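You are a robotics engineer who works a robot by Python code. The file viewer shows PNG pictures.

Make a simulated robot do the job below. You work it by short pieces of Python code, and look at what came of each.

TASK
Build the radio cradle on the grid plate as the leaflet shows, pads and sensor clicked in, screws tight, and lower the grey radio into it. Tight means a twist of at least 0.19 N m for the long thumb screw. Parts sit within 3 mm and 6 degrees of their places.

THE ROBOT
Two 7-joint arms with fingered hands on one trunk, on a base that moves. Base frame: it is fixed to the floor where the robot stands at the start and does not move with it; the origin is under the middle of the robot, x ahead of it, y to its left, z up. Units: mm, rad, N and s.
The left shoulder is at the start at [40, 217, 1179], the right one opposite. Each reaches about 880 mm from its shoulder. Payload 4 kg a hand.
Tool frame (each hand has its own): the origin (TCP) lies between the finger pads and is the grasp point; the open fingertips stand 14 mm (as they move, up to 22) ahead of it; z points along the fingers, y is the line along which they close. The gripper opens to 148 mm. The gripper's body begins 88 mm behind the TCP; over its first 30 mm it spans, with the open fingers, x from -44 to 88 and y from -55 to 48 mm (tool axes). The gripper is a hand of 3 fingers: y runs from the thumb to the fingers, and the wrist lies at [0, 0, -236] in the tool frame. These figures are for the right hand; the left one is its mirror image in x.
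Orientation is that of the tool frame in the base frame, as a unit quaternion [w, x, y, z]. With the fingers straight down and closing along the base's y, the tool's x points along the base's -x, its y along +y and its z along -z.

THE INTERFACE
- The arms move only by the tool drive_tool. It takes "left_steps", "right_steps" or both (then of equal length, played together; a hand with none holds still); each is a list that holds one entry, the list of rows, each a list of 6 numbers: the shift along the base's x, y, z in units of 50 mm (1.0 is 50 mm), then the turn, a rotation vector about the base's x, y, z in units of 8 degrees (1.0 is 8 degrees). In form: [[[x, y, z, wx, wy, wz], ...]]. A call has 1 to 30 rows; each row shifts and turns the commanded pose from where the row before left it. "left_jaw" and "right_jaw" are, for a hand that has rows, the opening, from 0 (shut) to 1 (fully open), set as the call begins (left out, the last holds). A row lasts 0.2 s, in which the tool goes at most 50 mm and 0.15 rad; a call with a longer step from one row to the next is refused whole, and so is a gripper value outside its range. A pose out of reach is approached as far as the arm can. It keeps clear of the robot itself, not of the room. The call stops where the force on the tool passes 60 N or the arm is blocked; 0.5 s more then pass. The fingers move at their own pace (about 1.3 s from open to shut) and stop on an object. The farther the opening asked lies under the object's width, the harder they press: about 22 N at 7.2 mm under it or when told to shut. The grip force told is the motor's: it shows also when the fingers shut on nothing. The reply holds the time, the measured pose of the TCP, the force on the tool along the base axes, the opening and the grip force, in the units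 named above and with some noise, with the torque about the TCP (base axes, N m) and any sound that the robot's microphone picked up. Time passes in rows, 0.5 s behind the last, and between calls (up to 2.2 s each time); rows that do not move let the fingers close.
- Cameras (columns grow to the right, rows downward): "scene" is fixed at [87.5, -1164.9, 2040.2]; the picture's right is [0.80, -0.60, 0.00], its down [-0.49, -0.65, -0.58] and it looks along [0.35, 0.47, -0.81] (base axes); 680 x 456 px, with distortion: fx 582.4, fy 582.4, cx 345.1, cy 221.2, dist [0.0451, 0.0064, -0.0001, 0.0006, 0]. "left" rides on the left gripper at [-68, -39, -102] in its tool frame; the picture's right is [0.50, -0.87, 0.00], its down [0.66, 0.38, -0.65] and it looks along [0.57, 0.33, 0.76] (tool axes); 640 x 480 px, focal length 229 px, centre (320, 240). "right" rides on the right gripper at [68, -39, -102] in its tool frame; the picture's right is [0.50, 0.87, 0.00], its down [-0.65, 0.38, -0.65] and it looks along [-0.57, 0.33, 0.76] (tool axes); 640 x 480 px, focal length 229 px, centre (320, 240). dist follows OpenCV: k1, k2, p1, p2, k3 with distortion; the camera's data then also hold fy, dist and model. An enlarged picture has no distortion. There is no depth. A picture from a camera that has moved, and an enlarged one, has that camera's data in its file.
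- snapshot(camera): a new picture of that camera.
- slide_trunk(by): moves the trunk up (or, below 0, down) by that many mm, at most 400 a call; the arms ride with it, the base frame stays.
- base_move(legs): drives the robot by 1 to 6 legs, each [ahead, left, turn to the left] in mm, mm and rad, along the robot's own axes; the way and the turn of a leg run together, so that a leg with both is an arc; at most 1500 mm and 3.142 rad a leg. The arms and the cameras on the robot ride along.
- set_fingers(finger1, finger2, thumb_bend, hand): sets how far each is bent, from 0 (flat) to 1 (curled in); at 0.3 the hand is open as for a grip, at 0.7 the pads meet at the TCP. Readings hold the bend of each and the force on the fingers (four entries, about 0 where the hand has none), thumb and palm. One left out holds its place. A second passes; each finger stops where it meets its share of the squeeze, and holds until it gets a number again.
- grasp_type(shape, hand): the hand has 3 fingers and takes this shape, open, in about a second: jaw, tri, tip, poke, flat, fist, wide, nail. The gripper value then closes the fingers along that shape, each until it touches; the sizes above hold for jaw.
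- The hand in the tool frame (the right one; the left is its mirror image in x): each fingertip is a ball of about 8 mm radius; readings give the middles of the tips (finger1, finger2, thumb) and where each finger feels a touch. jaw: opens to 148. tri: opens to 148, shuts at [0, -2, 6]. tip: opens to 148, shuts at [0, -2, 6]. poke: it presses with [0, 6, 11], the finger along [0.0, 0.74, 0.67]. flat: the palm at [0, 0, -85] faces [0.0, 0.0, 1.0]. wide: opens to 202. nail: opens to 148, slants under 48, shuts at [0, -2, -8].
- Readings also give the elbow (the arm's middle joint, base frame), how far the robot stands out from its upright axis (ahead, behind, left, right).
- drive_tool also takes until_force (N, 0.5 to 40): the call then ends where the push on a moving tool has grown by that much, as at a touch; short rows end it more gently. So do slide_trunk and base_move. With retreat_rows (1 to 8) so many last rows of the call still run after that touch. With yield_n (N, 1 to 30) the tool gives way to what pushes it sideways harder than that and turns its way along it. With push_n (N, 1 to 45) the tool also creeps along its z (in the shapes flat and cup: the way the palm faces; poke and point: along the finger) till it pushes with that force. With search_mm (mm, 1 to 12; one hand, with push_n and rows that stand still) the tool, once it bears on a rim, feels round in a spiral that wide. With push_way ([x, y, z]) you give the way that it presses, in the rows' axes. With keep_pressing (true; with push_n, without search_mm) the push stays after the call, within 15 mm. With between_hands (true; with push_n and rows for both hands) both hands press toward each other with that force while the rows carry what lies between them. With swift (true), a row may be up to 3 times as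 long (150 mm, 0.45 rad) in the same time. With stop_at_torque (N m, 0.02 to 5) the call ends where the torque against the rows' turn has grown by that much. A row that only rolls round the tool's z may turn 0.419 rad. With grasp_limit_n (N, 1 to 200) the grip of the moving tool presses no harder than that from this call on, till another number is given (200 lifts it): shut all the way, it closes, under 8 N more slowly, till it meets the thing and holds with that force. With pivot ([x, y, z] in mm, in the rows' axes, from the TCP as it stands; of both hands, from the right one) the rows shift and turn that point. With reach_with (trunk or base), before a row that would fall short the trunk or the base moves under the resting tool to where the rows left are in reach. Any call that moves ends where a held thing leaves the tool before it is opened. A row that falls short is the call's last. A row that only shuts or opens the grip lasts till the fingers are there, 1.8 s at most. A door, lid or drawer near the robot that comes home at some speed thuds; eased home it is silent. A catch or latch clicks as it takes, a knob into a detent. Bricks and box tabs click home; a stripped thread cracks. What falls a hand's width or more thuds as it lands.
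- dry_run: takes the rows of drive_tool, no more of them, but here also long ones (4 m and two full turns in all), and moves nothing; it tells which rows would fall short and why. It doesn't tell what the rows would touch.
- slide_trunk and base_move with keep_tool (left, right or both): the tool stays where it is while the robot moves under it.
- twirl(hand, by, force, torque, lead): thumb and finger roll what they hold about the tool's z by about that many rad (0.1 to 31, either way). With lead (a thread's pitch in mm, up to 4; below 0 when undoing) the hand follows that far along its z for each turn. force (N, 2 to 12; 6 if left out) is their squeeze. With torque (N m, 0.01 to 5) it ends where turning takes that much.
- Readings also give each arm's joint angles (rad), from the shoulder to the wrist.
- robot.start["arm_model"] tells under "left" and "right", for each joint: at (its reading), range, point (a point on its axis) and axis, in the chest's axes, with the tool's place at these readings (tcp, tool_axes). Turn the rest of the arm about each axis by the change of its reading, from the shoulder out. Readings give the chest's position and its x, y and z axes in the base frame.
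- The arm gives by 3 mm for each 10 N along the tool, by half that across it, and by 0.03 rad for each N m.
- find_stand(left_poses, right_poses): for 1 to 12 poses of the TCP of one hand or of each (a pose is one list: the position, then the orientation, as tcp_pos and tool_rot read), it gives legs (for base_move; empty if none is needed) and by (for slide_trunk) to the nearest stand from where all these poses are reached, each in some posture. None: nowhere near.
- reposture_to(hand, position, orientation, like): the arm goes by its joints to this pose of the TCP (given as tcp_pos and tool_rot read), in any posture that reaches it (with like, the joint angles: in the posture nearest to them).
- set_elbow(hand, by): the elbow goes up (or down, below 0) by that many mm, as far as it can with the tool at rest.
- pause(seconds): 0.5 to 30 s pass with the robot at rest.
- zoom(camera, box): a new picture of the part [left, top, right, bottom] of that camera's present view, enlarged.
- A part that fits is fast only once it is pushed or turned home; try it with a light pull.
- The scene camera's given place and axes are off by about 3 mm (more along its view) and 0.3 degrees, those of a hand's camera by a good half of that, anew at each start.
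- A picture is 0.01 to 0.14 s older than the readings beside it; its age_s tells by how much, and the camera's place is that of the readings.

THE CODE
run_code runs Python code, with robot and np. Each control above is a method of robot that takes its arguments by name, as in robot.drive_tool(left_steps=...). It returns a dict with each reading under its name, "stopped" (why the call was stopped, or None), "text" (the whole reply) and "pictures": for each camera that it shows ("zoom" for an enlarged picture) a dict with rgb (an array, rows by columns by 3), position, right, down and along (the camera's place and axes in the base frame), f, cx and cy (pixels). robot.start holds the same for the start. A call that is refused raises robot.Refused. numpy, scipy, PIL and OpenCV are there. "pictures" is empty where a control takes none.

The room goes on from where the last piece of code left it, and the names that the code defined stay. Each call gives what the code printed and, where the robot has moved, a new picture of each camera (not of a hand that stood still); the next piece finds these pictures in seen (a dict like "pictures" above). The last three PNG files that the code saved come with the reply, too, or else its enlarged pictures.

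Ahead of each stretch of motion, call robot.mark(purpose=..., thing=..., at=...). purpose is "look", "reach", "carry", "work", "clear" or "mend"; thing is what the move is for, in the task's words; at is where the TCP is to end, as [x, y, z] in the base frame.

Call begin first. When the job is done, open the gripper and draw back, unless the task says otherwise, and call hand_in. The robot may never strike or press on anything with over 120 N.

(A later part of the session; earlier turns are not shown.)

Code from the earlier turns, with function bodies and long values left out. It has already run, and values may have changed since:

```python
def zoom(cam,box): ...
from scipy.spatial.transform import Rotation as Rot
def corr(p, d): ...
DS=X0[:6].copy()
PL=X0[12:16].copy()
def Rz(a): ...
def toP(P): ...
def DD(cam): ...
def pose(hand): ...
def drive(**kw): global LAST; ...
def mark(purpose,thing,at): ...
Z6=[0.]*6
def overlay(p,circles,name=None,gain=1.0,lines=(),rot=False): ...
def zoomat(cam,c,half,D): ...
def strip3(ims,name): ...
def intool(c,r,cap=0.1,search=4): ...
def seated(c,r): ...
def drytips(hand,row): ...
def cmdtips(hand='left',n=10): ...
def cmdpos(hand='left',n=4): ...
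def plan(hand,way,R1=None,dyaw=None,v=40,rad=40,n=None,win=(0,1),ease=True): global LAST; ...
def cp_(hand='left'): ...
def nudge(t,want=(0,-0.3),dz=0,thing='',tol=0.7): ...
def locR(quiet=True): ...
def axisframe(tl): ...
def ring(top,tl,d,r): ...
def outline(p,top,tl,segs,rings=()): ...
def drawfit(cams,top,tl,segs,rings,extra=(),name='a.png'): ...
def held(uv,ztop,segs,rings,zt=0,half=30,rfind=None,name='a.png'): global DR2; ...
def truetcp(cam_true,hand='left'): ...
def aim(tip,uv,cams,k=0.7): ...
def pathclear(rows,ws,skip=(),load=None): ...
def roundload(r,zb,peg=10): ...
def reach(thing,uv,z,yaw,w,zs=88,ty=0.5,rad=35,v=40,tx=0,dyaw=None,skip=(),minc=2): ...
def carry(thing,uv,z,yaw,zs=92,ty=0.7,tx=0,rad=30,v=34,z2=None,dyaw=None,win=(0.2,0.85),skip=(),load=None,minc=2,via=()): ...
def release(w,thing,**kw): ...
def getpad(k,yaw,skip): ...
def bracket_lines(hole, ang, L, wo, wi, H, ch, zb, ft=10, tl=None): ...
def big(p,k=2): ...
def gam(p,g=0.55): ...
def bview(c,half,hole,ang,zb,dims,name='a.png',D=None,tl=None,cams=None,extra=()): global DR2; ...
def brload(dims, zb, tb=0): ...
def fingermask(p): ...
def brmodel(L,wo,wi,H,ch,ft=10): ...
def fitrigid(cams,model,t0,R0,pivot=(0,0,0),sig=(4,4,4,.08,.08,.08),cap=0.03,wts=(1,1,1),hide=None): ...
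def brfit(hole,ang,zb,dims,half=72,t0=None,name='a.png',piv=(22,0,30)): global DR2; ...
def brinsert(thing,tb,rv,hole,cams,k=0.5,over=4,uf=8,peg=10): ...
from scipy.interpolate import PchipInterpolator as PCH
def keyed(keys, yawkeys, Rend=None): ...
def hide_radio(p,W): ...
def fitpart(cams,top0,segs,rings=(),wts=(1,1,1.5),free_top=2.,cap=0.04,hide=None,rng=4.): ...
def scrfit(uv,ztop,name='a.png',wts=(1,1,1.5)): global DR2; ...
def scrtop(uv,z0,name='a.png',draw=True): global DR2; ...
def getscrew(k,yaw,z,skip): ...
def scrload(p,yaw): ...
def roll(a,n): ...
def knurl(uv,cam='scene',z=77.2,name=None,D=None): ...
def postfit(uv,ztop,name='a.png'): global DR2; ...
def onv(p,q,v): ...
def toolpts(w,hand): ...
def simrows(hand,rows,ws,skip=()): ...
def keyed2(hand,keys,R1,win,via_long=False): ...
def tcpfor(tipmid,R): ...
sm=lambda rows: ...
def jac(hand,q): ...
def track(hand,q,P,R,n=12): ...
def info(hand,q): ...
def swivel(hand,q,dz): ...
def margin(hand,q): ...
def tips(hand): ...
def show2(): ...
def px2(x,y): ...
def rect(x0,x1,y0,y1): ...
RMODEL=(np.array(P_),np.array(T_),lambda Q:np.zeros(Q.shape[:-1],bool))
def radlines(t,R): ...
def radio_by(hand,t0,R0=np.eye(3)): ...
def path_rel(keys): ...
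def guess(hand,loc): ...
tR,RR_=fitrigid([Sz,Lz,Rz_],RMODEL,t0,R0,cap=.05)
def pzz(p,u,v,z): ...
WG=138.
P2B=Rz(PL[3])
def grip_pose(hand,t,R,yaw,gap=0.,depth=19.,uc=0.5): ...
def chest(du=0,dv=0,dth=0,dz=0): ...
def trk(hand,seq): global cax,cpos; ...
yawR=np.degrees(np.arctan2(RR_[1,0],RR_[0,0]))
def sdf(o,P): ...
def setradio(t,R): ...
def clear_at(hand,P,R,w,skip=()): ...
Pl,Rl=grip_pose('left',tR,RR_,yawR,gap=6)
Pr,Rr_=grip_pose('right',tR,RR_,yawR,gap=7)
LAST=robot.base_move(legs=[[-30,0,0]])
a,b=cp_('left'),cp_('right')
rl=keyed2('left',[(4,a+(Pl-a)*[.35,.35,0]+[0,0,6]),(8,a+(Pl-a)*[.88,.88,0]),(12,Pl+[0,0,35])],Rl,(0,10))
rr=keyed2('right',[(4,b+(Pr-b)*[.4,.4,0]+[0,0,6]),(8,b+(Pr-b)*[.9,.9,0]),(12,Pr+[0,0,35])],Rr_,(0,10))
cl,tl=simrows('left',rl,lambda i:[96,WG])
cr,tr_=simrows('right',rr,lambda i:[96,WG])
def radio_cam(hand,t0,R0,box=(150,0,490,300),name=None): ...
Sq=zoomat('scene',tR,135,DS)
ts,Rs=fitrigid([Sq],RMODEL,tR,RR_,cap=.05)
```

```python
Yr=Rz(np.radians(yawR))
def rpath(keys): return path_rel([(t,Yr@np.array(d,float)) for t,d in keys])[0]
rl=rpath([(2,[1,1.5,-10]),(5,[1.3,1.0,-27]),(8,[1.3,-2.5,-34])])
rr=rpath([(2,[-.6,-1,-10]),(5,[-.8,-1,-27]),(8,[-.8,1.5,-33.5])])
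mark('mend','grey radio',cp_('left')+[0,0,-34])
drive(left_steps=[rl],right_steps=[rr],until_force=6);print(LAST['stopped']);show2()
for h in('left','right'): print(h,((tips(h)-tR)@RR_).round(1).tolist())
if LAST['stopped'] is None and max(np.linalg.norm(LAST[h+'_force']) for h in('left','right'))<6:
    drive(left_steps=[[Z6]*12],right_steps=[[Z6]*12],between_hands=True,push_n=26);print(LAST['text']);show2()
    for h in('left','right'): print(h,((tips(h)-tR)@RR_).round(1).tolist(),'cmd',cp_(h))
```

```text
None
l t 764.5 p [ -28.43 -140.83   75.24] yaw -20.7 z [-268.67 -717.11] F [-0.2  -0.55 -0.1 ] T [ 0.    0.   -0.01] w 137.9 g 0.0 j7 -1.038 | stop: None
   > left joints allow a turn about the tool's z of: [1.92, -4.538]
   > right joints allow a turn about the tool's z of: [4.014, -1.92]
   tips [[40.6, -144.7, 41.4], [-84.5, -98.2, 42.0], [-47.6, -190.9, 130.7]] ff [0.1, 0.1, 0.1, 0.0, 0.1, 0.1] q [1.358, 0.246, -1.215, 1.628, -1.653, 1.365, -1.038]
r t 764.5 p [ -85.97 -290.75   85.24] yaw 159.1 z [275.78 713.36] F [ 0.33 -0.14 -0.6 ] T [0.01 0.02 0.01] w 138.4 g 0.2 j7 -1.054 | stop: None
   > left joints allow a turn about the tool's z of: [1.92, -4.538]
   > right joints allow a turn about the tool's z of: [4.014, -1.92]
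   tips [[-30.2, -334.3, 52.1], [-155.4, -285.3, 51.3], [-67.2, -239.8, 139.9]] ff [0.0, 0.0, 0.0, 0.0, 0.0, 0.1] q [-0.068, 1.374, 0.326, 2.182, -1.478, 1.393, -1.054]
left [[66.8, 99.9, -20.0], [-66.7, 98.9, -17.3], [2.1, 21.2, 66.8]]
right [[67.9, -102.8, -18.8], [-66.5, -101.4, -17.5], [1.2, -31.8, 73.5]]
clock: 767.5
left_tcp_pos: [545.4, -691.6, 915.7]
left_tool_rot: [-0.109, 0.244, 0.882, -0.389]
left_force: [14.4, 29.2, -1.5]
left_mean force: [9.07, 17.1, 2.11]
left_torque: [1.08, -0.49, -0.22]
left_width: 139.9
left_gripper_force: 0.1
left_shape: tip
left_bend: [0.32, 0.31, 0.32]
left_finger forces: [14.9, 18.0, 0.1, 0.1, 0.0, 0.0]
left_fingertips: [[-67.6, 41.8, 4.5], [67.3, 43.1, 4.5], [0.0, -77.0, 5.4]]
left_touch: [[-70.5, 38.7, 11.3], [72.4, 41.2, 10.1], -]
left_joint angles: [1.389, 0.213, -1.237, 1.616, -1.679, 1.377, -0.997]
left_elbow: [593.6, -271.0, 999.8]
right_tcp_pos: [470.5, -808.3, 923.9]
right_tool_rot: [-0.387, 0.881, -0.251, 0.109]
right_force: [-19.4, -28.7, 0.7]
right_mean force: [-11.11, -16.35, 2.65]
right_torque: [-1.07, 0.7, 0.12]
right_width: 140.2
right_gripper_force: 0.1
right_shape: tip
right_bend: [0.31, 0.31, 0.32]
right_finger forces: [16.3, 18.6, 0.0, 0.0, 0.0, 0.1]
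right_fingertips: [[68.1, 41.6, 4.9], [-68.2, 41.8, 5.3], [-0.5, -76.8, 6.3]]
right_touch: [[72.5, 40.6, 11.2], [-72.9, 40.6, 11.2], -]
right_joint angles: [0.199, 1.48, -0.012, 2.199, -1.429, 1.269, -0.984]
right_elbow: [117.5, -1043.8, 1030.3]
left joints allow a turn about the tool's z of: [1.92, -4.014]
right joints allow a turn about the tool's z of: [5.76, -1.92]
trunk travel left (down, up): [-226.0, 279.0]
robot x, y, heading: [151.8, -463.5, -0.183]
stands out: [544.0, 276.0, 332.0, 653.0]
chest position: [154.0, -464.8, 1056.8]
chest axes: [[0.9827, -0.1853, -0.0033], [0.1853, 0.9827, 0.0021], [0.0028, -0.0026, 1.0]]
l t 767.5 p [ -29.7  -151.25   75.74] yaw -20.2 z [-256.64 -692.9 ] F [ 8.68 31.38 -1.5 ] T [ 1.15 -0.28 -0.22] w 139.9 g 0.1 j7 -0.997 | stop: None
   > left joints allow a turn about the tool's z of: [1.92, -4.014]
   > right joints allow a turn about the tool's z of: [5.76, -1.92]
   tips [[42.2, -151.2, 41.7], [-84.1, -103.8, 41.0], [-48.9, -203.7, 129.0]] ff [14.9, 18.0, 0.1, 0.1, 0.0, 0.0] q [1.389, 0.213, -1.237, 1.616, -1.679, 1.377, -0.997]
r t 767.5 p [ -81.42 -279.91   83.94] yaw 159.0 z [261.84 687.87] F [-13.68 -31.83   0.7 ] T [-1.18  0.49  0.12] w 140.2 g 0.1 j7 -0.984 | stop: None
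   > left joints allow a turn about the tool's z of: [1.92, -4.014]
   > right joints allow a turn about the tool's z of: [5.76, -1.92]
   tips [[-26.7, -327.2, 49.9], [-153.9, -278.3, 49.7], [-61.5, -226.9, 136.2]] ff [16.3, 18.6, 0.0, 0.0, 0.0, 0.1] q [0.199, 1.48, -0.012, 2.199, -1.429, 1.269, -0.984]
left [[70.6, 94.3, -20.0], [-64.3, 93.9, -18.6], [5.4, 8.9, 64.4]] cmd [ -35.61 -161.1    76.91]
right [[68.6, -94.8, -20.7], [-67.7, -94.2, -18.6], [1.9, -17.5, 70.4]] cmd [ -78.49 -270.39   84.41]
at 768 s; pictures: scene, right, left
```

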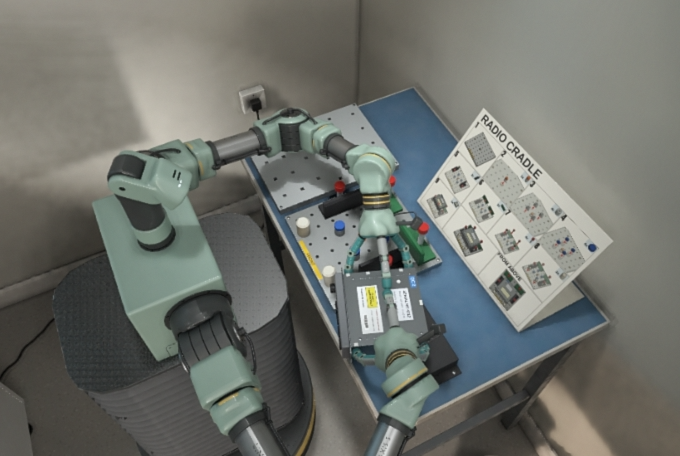

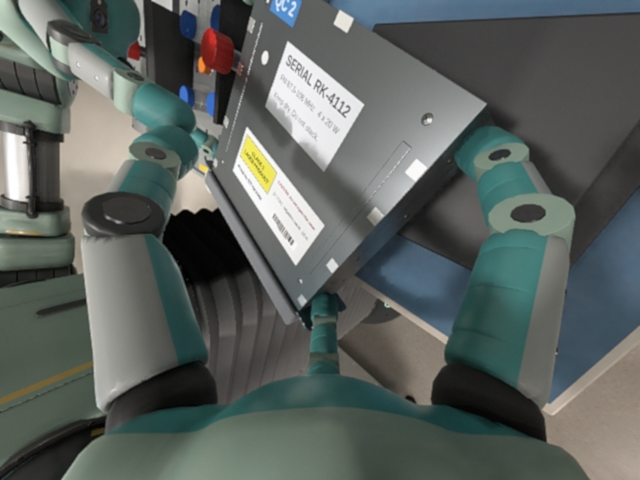

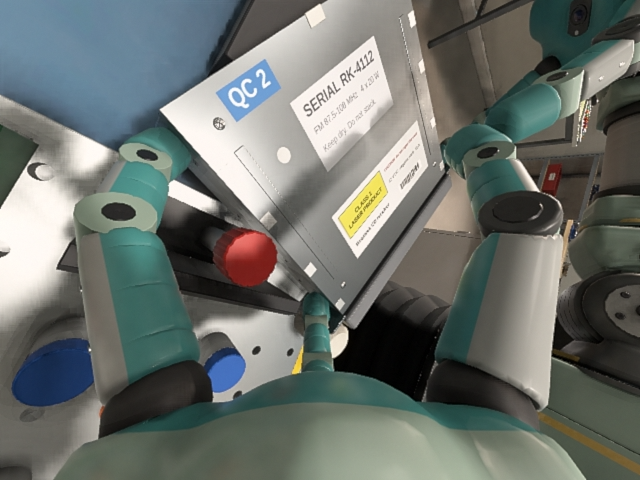

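```python
A0=radio_cam('left',tR+[1,-3,0],RR_);B0=radio_cam('right',tR+[-1,-2,1],RR_)
def rigid_rows(keys,c,extra=None):
    # keys: (row, shift(plate), rotvec deg(plate)); both hands ride rigidly with point c
    n=keys[-1][0];K=[(-1,np.zeros(6)),(0,np.zeros(6))]+[(t,np.r_[d,w].astype(float)) for t,d,w in keys];K.append((n+1,K[-1][1]))
    X=PCH([k[0] for k in K],np.array([k[1] for k in K]))(np.arange(n+1));out={}
    Rs=Rot.from_rotvec(np.radians(X[:,3:]))
    for h in('left','right'):
        a=cp_(h)-c;Ps=X[:,:3]+Rs.apply(a)
        if extra: Ps=Ps+np.clip(np.arange(n+1)/n,0,1)[:,None]*np.array(extra[h],float)
        W=(Rs[1:]*Rs[:-1].inv()).as_rotvec()
        out[h+'_steps']=[np.c_[np.diff(Ps,axis=0)@P2B.T/50,W@P2B.T/np.radians(8)].tolist()]
    return out
zr=Yr.T@RR_[:,2];print('radio z axis in its yawed frame',zr,np.degrees(zr[:2]))
pit=-np.degrees(zr[0]);print('pitch correction about v_r',pit)
c0=tR+[0,0,-19];vr=Yr@[0,1,0]
kw=rigid_rows([(4,[1.5,-3.5,4],vr*0),(10,[2.5,-6,12],vr*pit)],c0,extra={'left':[0,0,9]+vr*.8,'right':-vr*.8})
print(robot.dry_run(**kw)['text'][:60])
mark('mend','grey radio',cp_('left')+[2.5,-6,21])
drive(**kw);print(LAST['stopped']);show2()
```

```text
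fit n [435] med 0.23 sd [0.04 0.06 0.08 0.05 0.07 0.04]
left radio [ -56.7 -214.6   65.9] [ -2.65  -0.63 -20.76] tips in radio [[69.6, 95.3, -21.4], [-65.3, 94.8, -19.5]]
fit n [411] med 0.23 sd [0.04 0.07 0.08 0.06 0.07 0.04]
right radio [ -57.5 -214.3   64.2] [ -2.69  -0.4  -20.83] tips in radio [[68.7, -93.7, -19.6], [-67.6, -93.3, -17.7]]
radio z axis in its yawed frame [-0.02  0.05  1.  ] [-0.9  2.7]
pitch correction about v_r 0.9025274862256867
every row is in reach
left fingertips at the last pose, as n
None
l t 770.2 p [ -22.64 -153.06   94.64] yaw -20.9 z [-271.33 -681.75] F [12.42 35.25 -6.  ] T [ 1.14 -0.53 -0.44] w 138.3 g 0.0 j7 -1.026 | stop: None
   > left joints allow a turn about the tool's z of: [1.92, -4.014]
   > right joints allow a turn about the tool's z of: [4.014, -1.92]
   tips [[47.1, -156.5, 61.2], [-79.8, -109.3, 64.1], [-41.9, -205.9, 147.5]] ff [16.0, 21.4, 0.1, 0.0, 0.0, 0.0] q [1.431, 0.192, -1.229, 1.567, -1.648, 1.421, -1.026]
r t 770.2 p [ -77.19 -288.77   94.24] yaw 159.4 z [247.67 690.33] F [-12.67 -34.48  -5.6 ] T [-1.12  0.3   0.24] w 138.4 g 0.0 j7 -1.026 | stop: None
   > left joints allow a turn about the tool's z of: [1.92, -4.014]
   > right joints allow a turn about the tool's z of: [4.014, -1.92]
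   tips [[-22.2, -333.8, 61.5], [-148.3, -286.0, 63.8], [-56.9, -235.7, 146.3]] ff [17.4, 20.2, 0.1, 0.0, 0.0, 0.0] q [0.274, 1.485, -0.054, 2.157, -1.405, 1.33, -1.026]
at 770 s; pictures: scene, right, left, 3190_zoom.png, 3191_zoom.png
```

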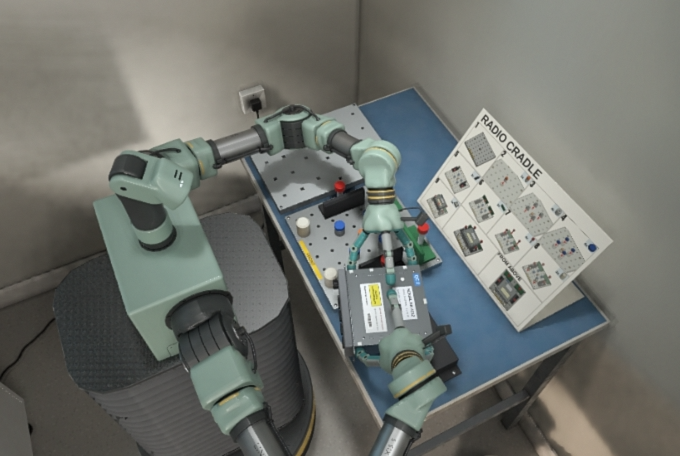

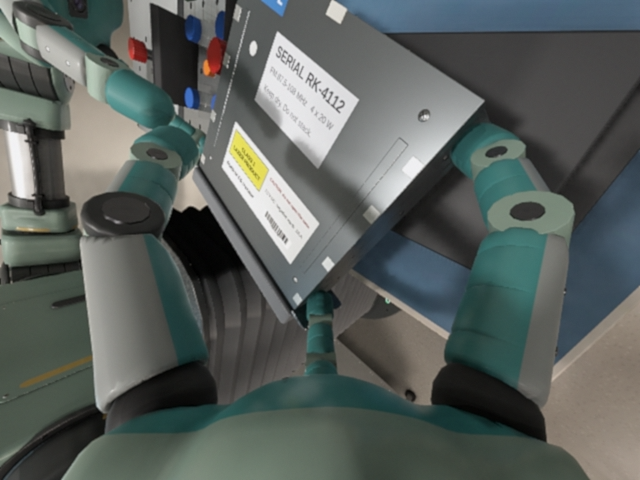

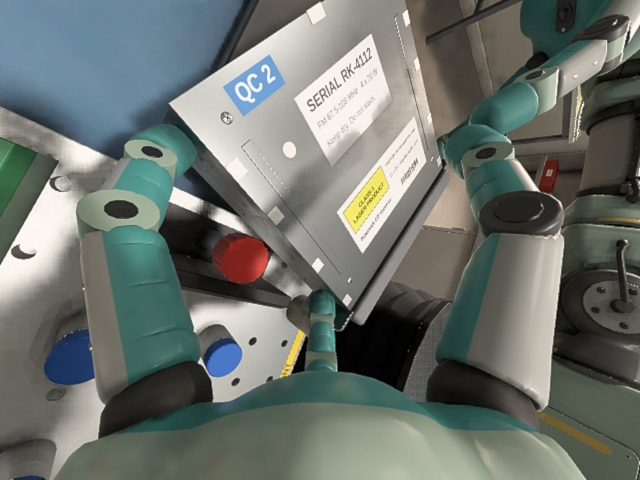

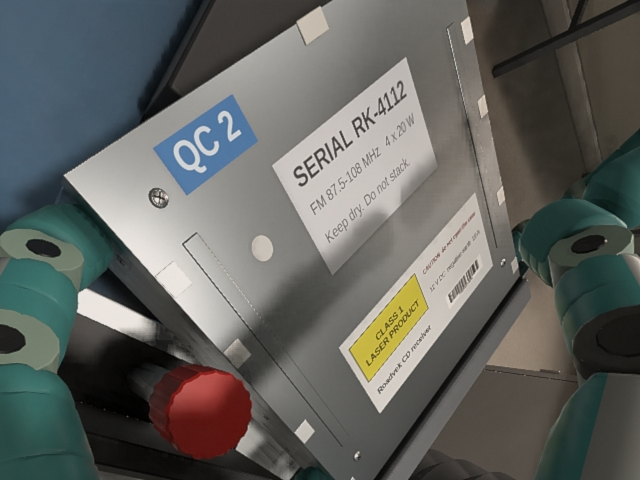

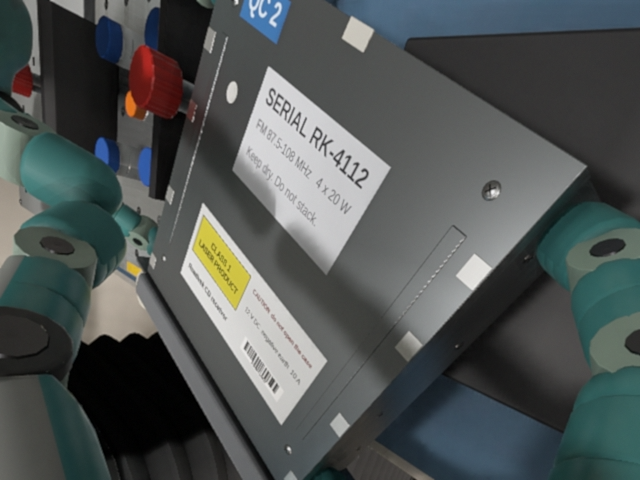

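```python
t1=np.array([-53,-220.5,80.]);R1=Yr.copy()
A1=radio_cam('left',t1+[1,0,0],R1);B1=radio_cam('right',t1+[-1,-1,0],R1)
Sq=zoomat('scene',t1,135,DS);ts,Rs=fitrigid([Sq],RMODEL,t1,R1,cap=.05);print(ts,np.degrees(Rot.from_matrix(Rs).as_rotvec()))
overlay(big(Sq),[([-120,-80,0],16.5),([-120,-80,46],13.)],'a.png',lines=radlines(ts,Rs))
q=zoomat('scene',[-120,-85,25],45,DS);overlay(big(q),[([-120,-80,0],16.5),([-120,-80,46],13),([-120,-80,42],16.5)],'b.png')
```

```text
fit n [434] med 0.23 sd [0.05 0.07 0.08 0.05 0.07 0.04]
left radio [ -51.8 -221.2   82.5] [  0.35   0.12 -20.88] tips in radio [[69.4, 95.5, -21.6], [-66.0, 94.5, -19.1]]
fit n [390] med 0.25 sd [0.04 0.07 0.08 0.06 0.07 0.04]
right radio [ -53.1 -223.3   81.4] [  0.27   0.4  -20.83] tips in radio [[68.3, -92.4, -19.0], [-66.5, -92.6, -17.8]]
fit n [328] med 0.22 sd [0.35 0.49 1.14 0.15 0.21 0.07]
[ -53.62 -221.36   83.74] [  0.17   0.38 -20.93]
at 770 s; pictures: a.png, b.png
```

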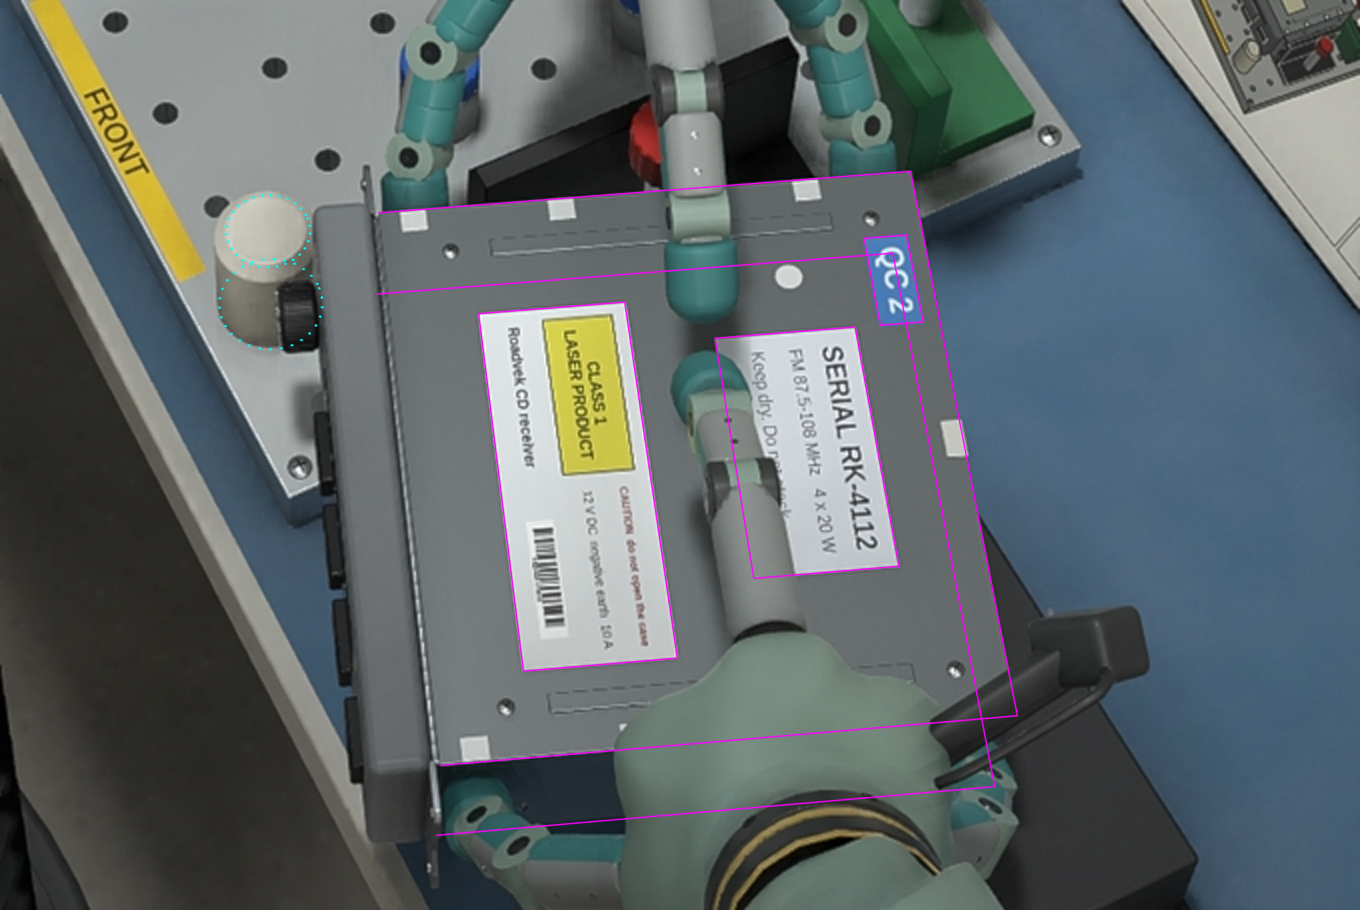

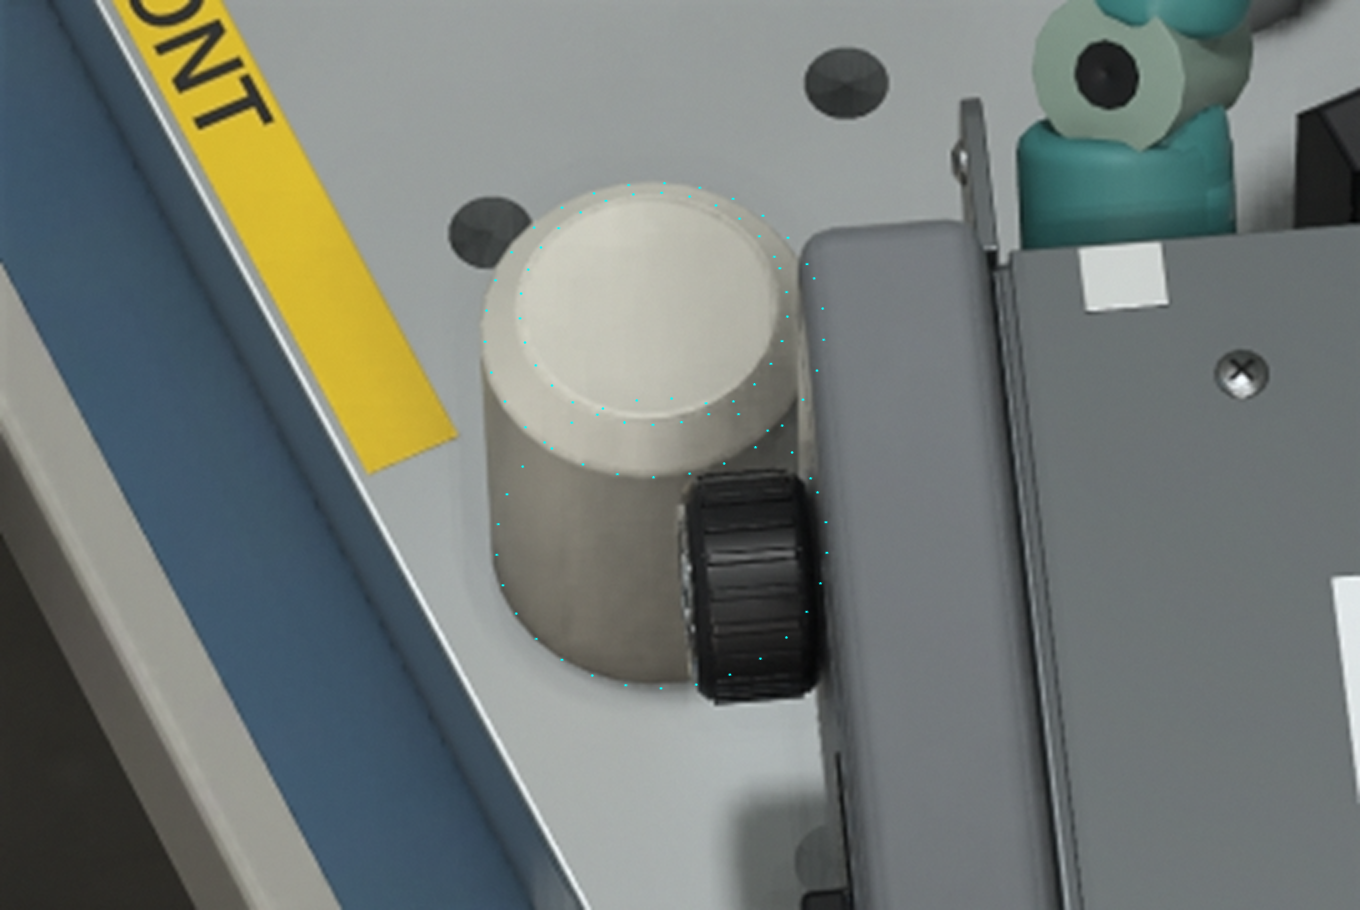

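```python
mark('carry','grey radio',toP(pose('left')[0])+[0,0,66])
LAST=robot.slide_trunk(by=66,until_force=20);print(LAST['stopped']);show2()
t2=np.array([-52.5,-222,148.]);R2=Rot.from_rotvec(np.radians([.3,.25,-20.85])).as_matrix()
A2=radio_cam('left',t2+[.7,.8,0],R2);B2=radio_cam('right',t2+[-.6,-1.3,-.6],R2)
print(LAST['robot x, y, heading'],toP(np.r_[LAST['robot x, y, heading'][:2],0]))
```

```text
None
l t 775.2 p [ -24.84 -152.15  159.64] yaw -20.8 z [-270.61 -683.47] F [11.78 35.94 -5.7 ] T [ 1.16 -0.4  -0.35] w 138.2 g 0.2 j7 -1.019 | stop: None
   tips [[46.2, -155.4, 126.5], [-79.9, -107.7, 127.3], [-44.0, -205.0, 212.6]] ff [16.4, 21.1, 0.0, 0.1, 0.0, 0.1] q [1.436, 0.194, -1.229, 1.569, -1.644, 1.421, -1.019]
r t 775.2 p [ -77.68 -289.38  159.64] yaw 159.2 z [251.89 689.32] F [-12.4  -35.86  -5.1 ] T [-1.19  0.32  0.15] w 138.3 g 0.2 j7 -1.019 | stop: None
   tips [[-22.6, -333.1, 127.0], [-148.6, -286.2, 128.3], [-57.3, -236.4, 211.7]] ff [18.3, 19.2, 0.0, 0.0, 0.0, 0.0] q [0.284, 1.489, -0.056, 2.161, -1.405, 1.326, -1.019]
fit n [431] med 0.25 sd [0.05 0.07 0.08 0.05 0.07 0.04]
left radio [ -49.1 -220.7  146.2] [  0.28  -0.06 -20.71] tips in radio [[66.0, 94.7, -20.2], [-68.8, 94.7, -19.5]]
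fit n [385] med 0.24 sd [0.04 0.07 0.08 0.06 0.08 0.04]
right radio [ -51.4 -223.   146.3] [  0.27   0.31 -20.75] tips in radio [[66.1, -92.8, -18.6], [-68.4, -93.5, -18.1]]
[151.8, -463.5, -0.183] [-459.05   -0.89 -839.96]
at 775 s; pictures: scene, right, left, 3238_zoom.png, 3239_zoom.png
```

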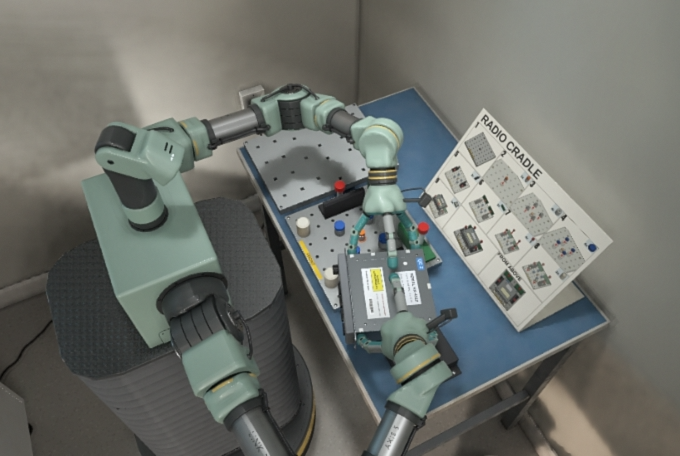

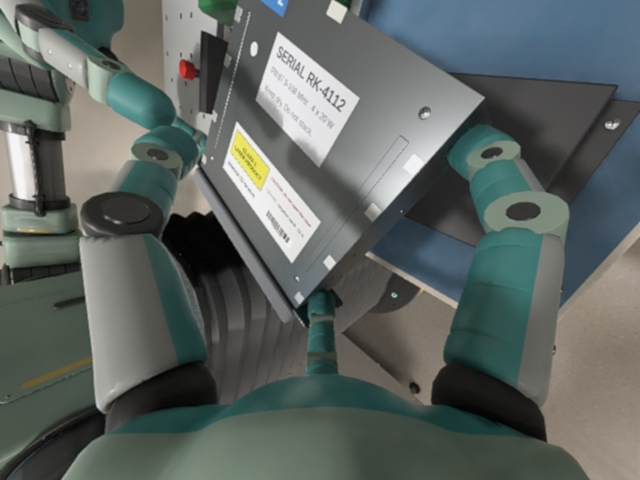

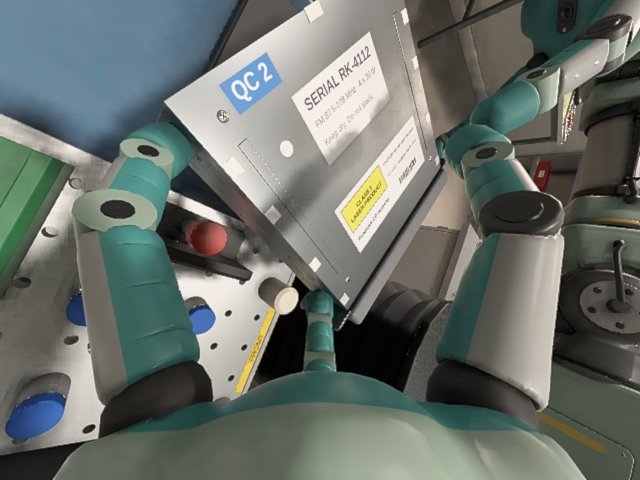

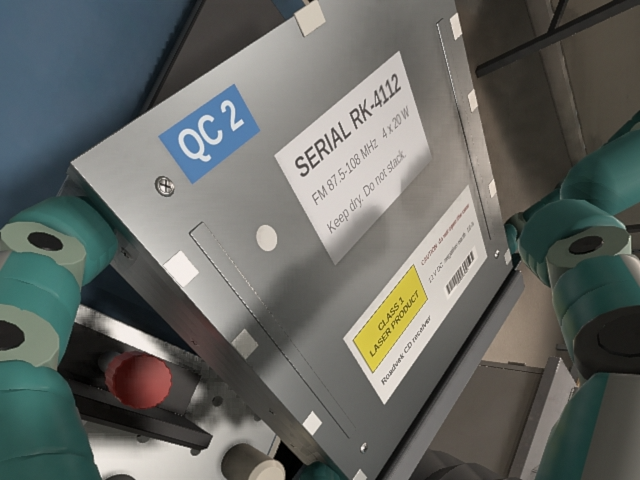

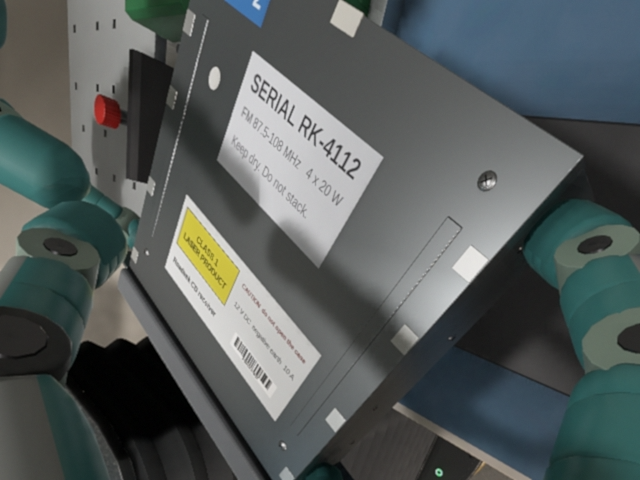

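```python
tc=np.array([-50.3,-221.8]);th=np.radians(20.75)
bp=toP(np.r_[LAST['robot x, y, heading'][:2],0])[:2];hd=LAST['robot x, y, heading'][2]-PL[3]
nb=np.array([-1,0])-Rz(th)[:2,:2]@(tc-bp);d=Rz(hd)[:2,:2].T@(nb-bp)
V=np.array([[np.sin(th),-(1-np.cos(th))],[1-np.cos(th),np.sin(th)]])/th;al=np.linalg.solve(V,d);print(nb,d,al)
mark('carry','grey radio',[0,72,160])
LAST=robot.base_move(legs=[[float(al[0]),float(al[1]),float(th)]],until_force=20);print(LAST['stopped']);show2()
print(LAST['robot x, y, heading'],toP(np.r_[LAST['robot x, y, heading'][:2],0]))
```

```text
[-461.5    61.77] [-2.12 62.67] [ 9.25 62.36]
None
l t 779.0 p [ -0.1   75.3  160.24] yaw 0.5 z [  -4.2  -731.87] F [-0.57 36.64 -6.3 ] T [ 1.26 -0.02 -0.44] w 138.2 g 0.1 j7 -1.011 | stop: None
   tips [[66.8, 97.5, 127.6], [-67.5, 96.9, 128.0], [1.2, 18.9, 212.9]] ff [16.1, 22.2, 0.0, 0.0, 0.0, 0.0] q [1.438, 0.194, -1.23, 1.571, -1.648, 1.419, -1.011]
r t 779.0 p [ -0.9  -71.65 159.24] yaw -179.7 z [-13.36 733.45] F [  1.22 -38.45  -6.  ] T [-1.21 -0.09  0.22] w 137.3 g 0.0 j7 -1.023 | stop: None
   tips [[64.6, -93.1, 125.8], [-66.8, -93.1, 128.4], [-0.9, -14.8, 211.3]] ff [17.9, 20.6, 0.0, 0.1, 0.1, 0.0] q [0.295, 1.485, -0.065, 2.157, -1.407, 1.335, -1.023]
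[162.5, -400.9, 0.181] [-460.26   62.61 -839.96]
at 779 s; pictures: scene, right, left
```

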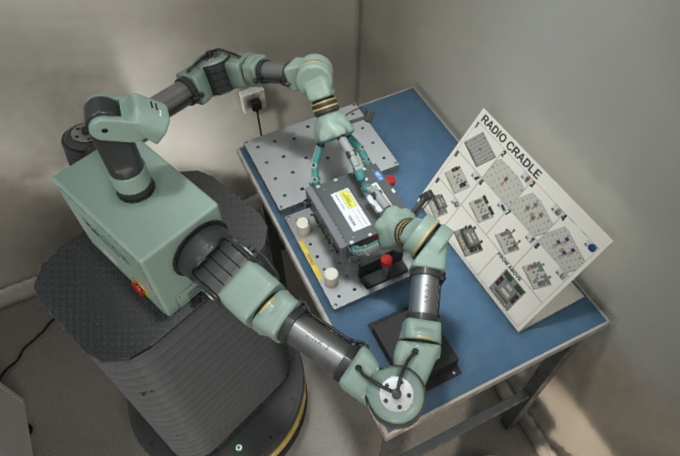

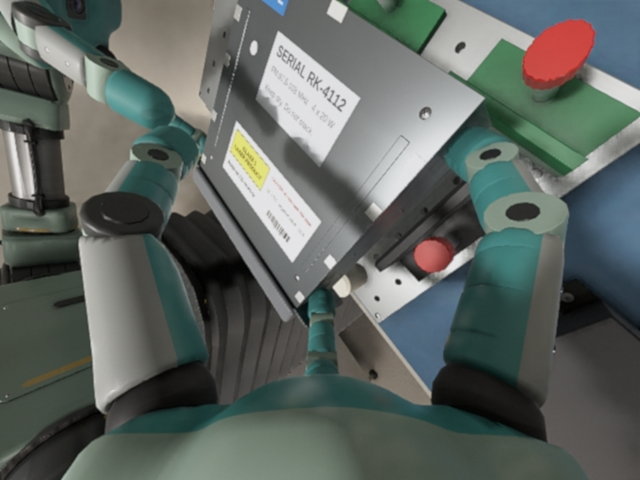

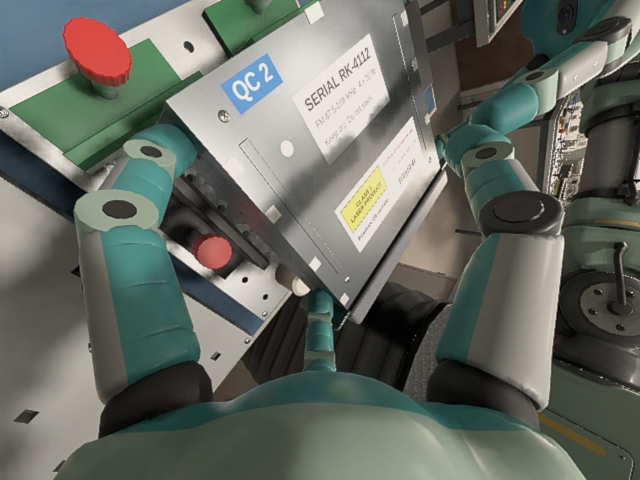

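```python
t3=np.array([0.5,1.5,146.5]);R3=np.eye(3)
A3=radio_cam('left',t3+[.7,.8,0],R3);B3=radio_cam('right',t3+[-.6,-1.3,0],R3)
Sq=zoomat('scene',[0,0,90],170,DS);ts,Rs=fitrigid([Sq],RMODEL,t3,R3,cap=.05);print(ts,np.degrees(Rot.from_matrix(Rs).as_rotvec()))
tj,Rj=fitrigid([Sq,A3[3],B3[3]],RMODEL,t3,R3,cap=.05);print('joint',tj,np.degrees(Rot.from_matrix(Rj).as_rotvec()))
holes=[([u,v,0],4) for u in range(-120,121,40) for v in range(-120,121,40)]
heads=[([u,v,77],13) for u,v in[(0,120),(0,-120),(120,80),(120,-80)]]+[([-120,v,46],12.5) for v in(80,-80)]
def wall(u0,u1,v0,v1,z): return [[u0,v0,z],[u1,v0,z],[u1,v1,z],[u0,v1,z],[u0,v0,z]]
walls=[wall(-55.5,55.5,95,103,58),wall(-55.5,55.5,-103,-95,58)]
overlay(big(Sq),holes+heads,'a.png',lines=radlines(ts,Rs)+walls)
for h,n in(('left','b.png'),('right','c.png')):
    q=corr(zoom(h,[0,0,440,330] if h=='left' else [200,0,640,330]),DD(h));overlay(big(q),holes+heads,n,lines=walls,gain=1.2)
```

```text
fit n [434] med 0.32 sd [0.04 0.07 0.08 0.05 0.08 0.04]
left radio [ -0.7   2.7 146. ] [0.6  0.15 0.29] tips in radio [[68.0, 94.2, -19.2], [-66.3, 94.3, -19.2]]
fit n [406] med 0.3 sd [0.04 0.07 0.08 0.05 0.08 0.04]
right radio [ -0.9   0.3 146.4] [0.48 0.33 0.32] tips in radio [[65.1, -94.0, -19.4], [-66.2, -93.2, -17.6]]
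fit n [361] med 0.22 sd [0.61 1.09 1.64 0.15 0.17 0.08]
[ -2.79  -0.01 148.7 ] [0.33 0.31 0.21]
fit n [361, 435, 378] med 0.42 sd [0.03 0.04 0.04 0.03 0.05 0.03]
joint [ -0.99   2.04 145.49] [0.47 0.43 0.21]
at 779 s; pictures: a.png, b.png, c.png
```

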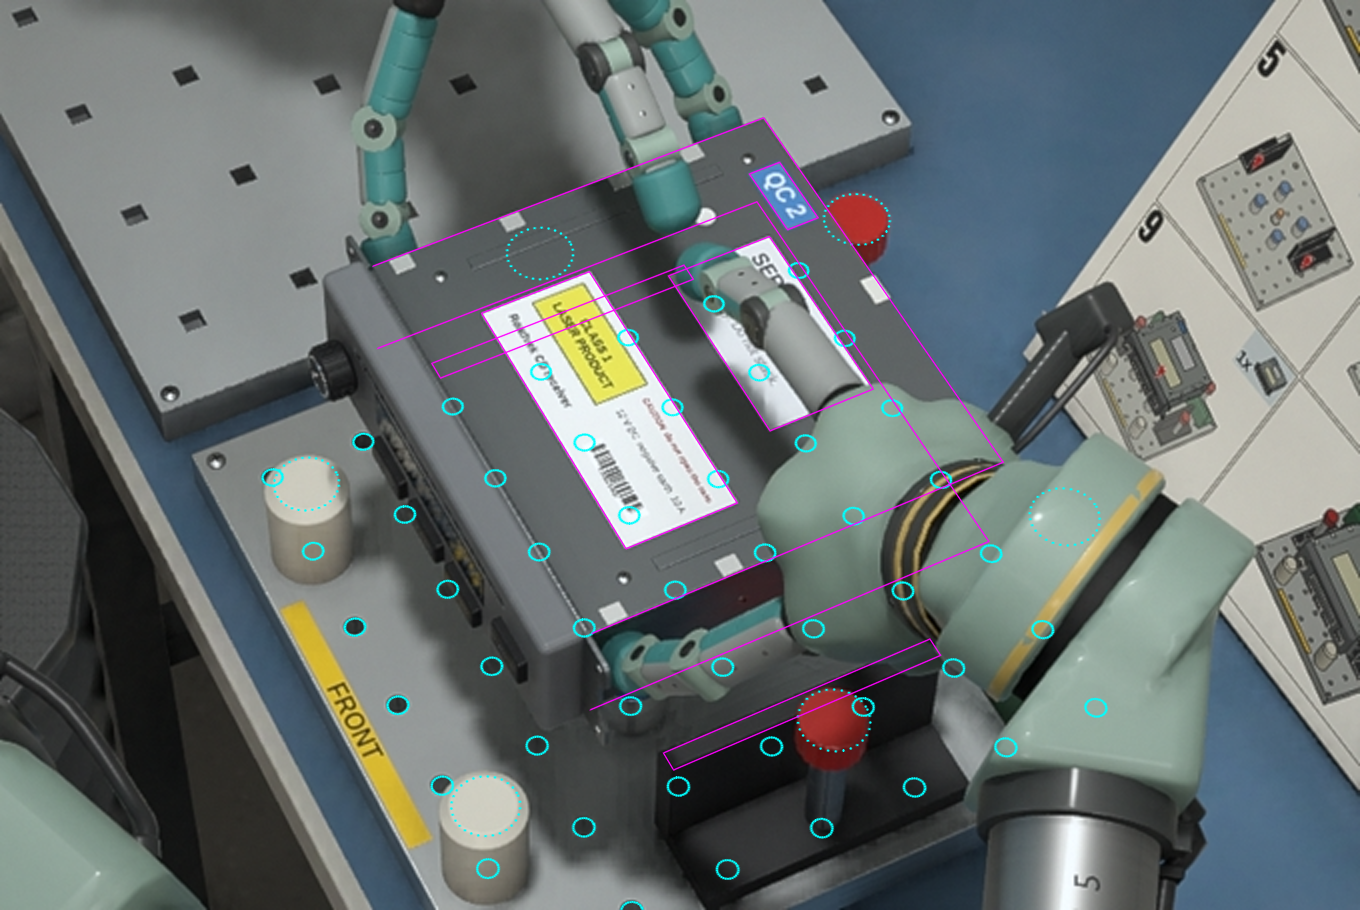

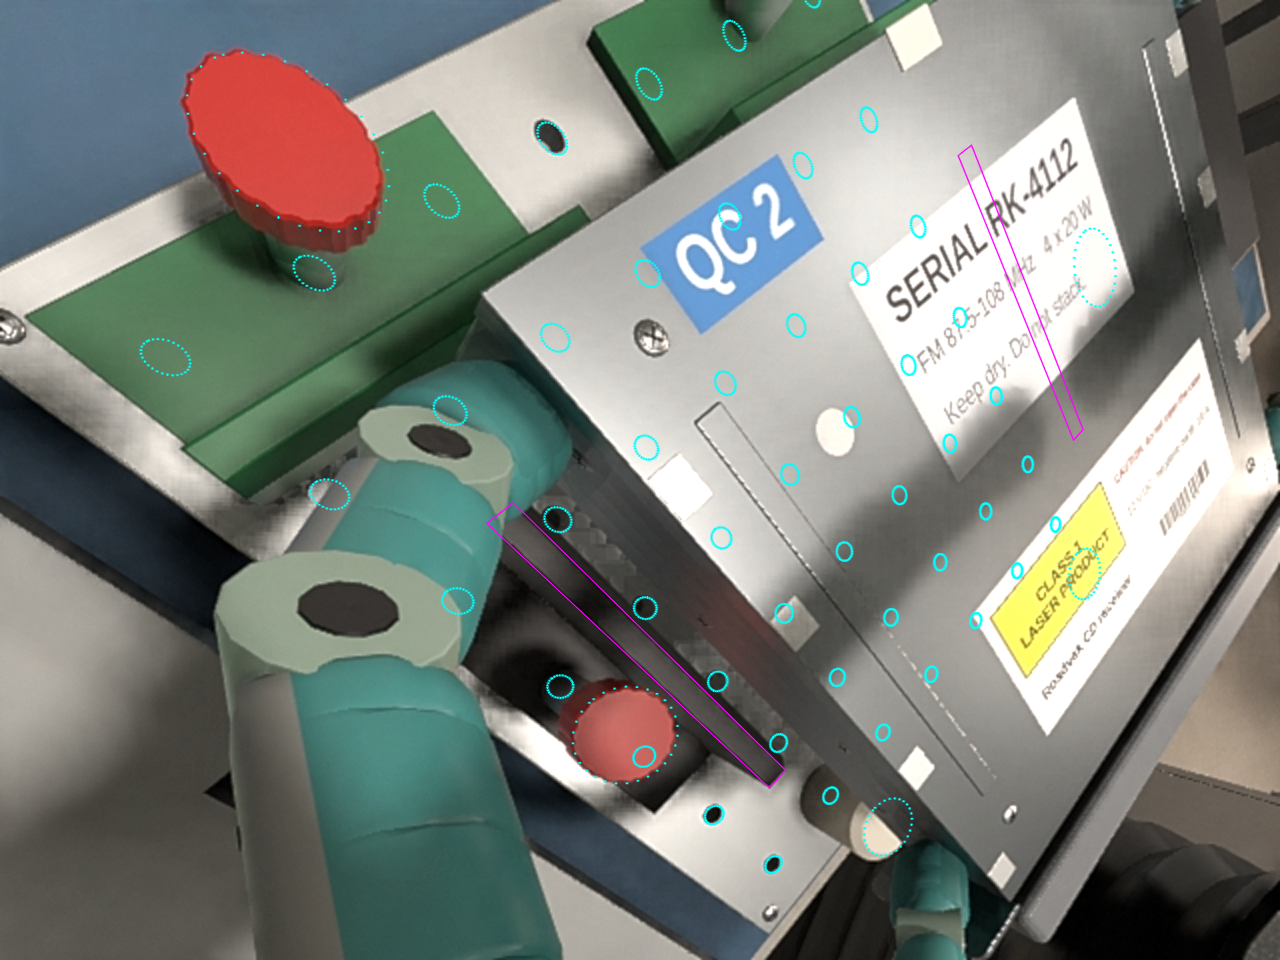

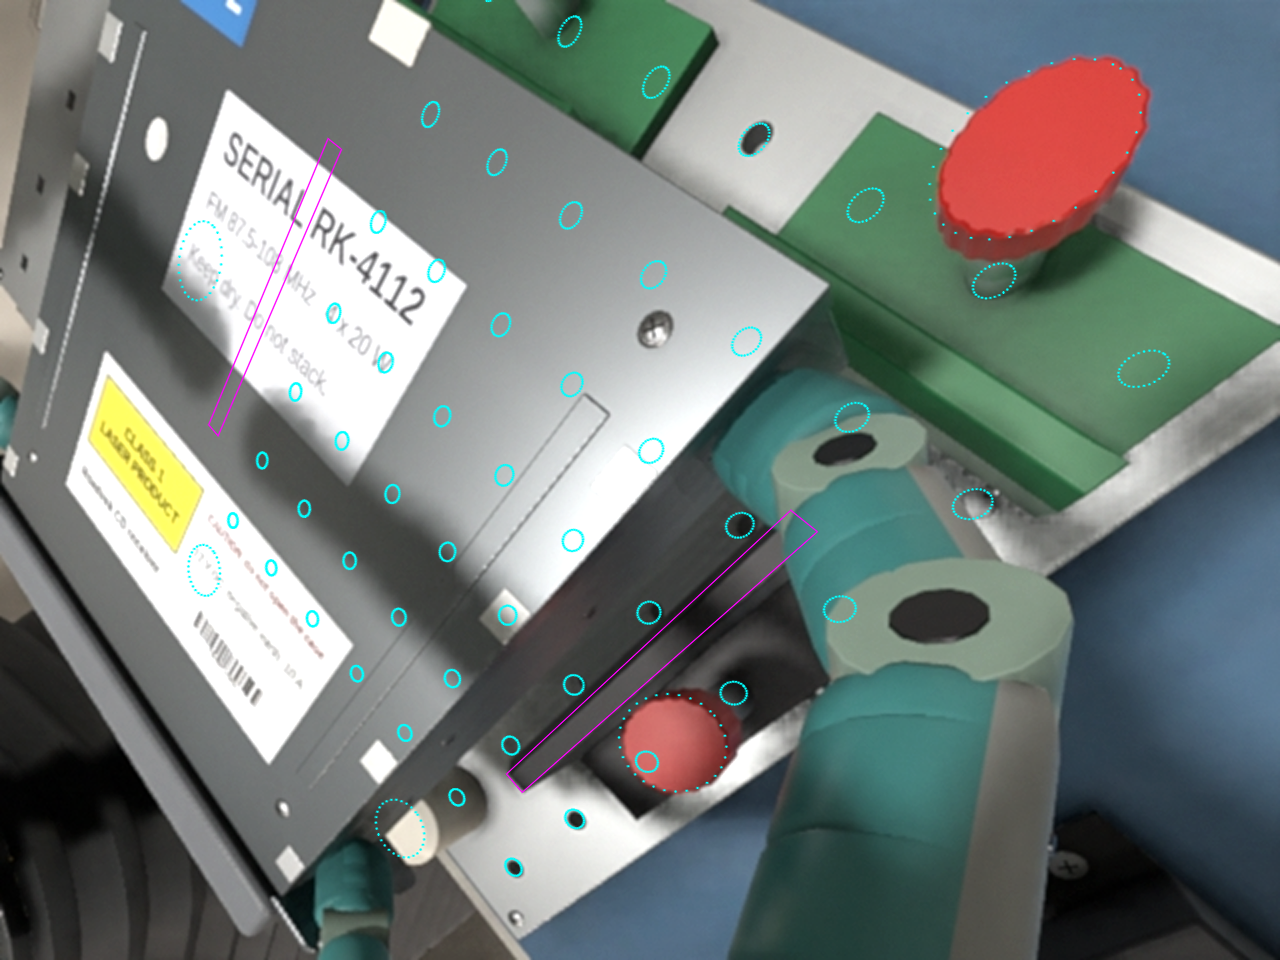

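```python
kw=rigid_rows([(5,[0,-1.9,-4],[-.45,-.3,-.25])],np.array([-1,1.9,126.]))
mark('carry','grey radio',[0,73,126])
drive(**kw);print(LAST['stopped']);show2()
LAST=robot.slide_trunk(by=-30,until_force=8);print(LAST['stopped']);show2()
t4=np.array([-1,0,112.])
A4=radio_cam('left',t4+[.3,.8,0],R3);B4=radio_cam('right',t4+[0,-1.3,0],R3)
Sq=zoomat('scene',[0,0,70],170,DS);ts,Rs=fitrigid([Sq],RMODEL,t4,R3,cap=.05);print(ts,np.degrees(Rot.from_matrix(Rs).as_rotvec()))
tj,Rj=fitrigid([Sq,A4[3],B4[3]],RMODEL,t4,R3,cap=.05);print('joint',tj,np.degrees(Rot.from_matrix(Rj).as_rotvec()))
overlay(big(Sq),holes+heads,'a.png',lines=radlines(tj,Rj)+walls)
QQ={}
for h,n in(('left','b.png'),('right','c.png')):
    q=corr(zoom(h,[0,0,440,330] if h=='left' else [200,0,640,330]),DD(h));QQ[h]=q;overlay(big(q),holes+heads,n,lines=walls,gain=1.2)
```

```text
None
l t 780.3 p [  0.26  73.44 155.24] yaw -0.0 z [  -7.96 -735.16] F [-1.24 38.55 -5.8 ] T [ 1.26 -0.09 -0.45] w 138.4 g 0.1 j7 -1.023 | stop: None
   > left joints allow a turn about the tool's z of: [1.92, -4.014]
   > right joints allow a turn about the tool's z of: [5.76, -1.92]
   tips [[67.5, 94.8, 122.8], [-66.8, 95.5, 122.6], [0.8, 17.3, 208.2]] ff [16.3, 21.7, 0.1, 0.0, 0.0, 0.1] q [1.429, 0.192, -1.232, 1.571, -1.648, 1.412, -1.023]
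r t 780.3 p [ -2.14 -72.6  156.84] yaw -179.9 z [ -7.53 729.01] F [  1.16 -37.04  -5.4 ] T [-1.21 -0.08  0.19] w 137.7 g 0.1 j7 -1.025 | stop: None
   > left joints allow a turn about the tool's z of: [1.92, -4.014]
   > right joints allow a turn about the tool's z of: [5.76, -1.92]
   tips [[63.5, -94.4, 124.0], [-67.9, -94.1, 125.7], [-2.3, -15.4, 208.5]] ff [17.8, 20.1, 0.0, 0.0, 0.0, 0.1] q [0.218, 1.51, -0.016, 2.166, -1.391, 1.297, -1.025]
None
l t 783.1 p [  0.33  72.53 124.94] yaw -0.0 z [  -5.12 -734.87] F [-2.2  38.26 -6.1 ] T [ 1.28 -0.1  -0.48] w 139.1 g 0.0 j7 -1.025 | stop: None
   tips [[67.7, 93.9, 92.8], [-66.8, 94.0, 93.1], [0.7, 16.3, 177.9]] ff [16.3, 22.4, 0.0, 0.0, 0.0, 0.1] q [1.428, 0.192, -1.229, 1.571, -1.655, 1.415, -1.025]
r t 783.1 p [ -2.08 -72.89 127.24] yaw -179.9 z [ -7.36 727.76] F [  1.34 -40.16  -5.7 ] T [-1.23 -0.04  0.2 ] w 137.7 g 0.0 j7 -1.026 | stop: None
   tips [[63.6, -94.8, 94.4], [-67.8, -94.5, 96.2], [-2.3, -15.6, 178.8]] ff [18.1, 20.7, 0.0, 0.0, 0.0, 0.0] q [0.229, 1.517, -0.031, 2.166, -1.384, 1.29, -1.026]
fit n [429] med 0.36 sd [0.04 0.07 0.08 0.05 0.08 0.04]
left radio [ -0.7   1.6 112.4] [ 0.35 -0.17 -0.05] tips in radio [[68.3, 92.3, -20.3], [-66.2, 92.3, -19.7]]
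fit n [401] med 0.41 sd [0.04 0.07 0.08 0.05 0.08 0.05]
right radio [ -0.7  -1.2 112.3] [ 0.1   0.24 -0.01] tips in radio [[64.4, -93.6, -17.4], [-67.0, -93.3, -16.2]]
fit n [379] med 0.22 sd [0.56 0.97 1.51 0.15 0.17 0.08]
[ -1.98  -0.74 114.4 ] [ 0.07 -0.05 -0.15]
fit n [382, 437, 321] med 0.39 sd [0.02 0.05 0.04 0.04 0.06 0.03]
joint [ -0.83   0.9  111.74] [-0.    0.03 -0.08]
at 783 s; pictures: scene, right, left, a.png, b.png, c.png
```

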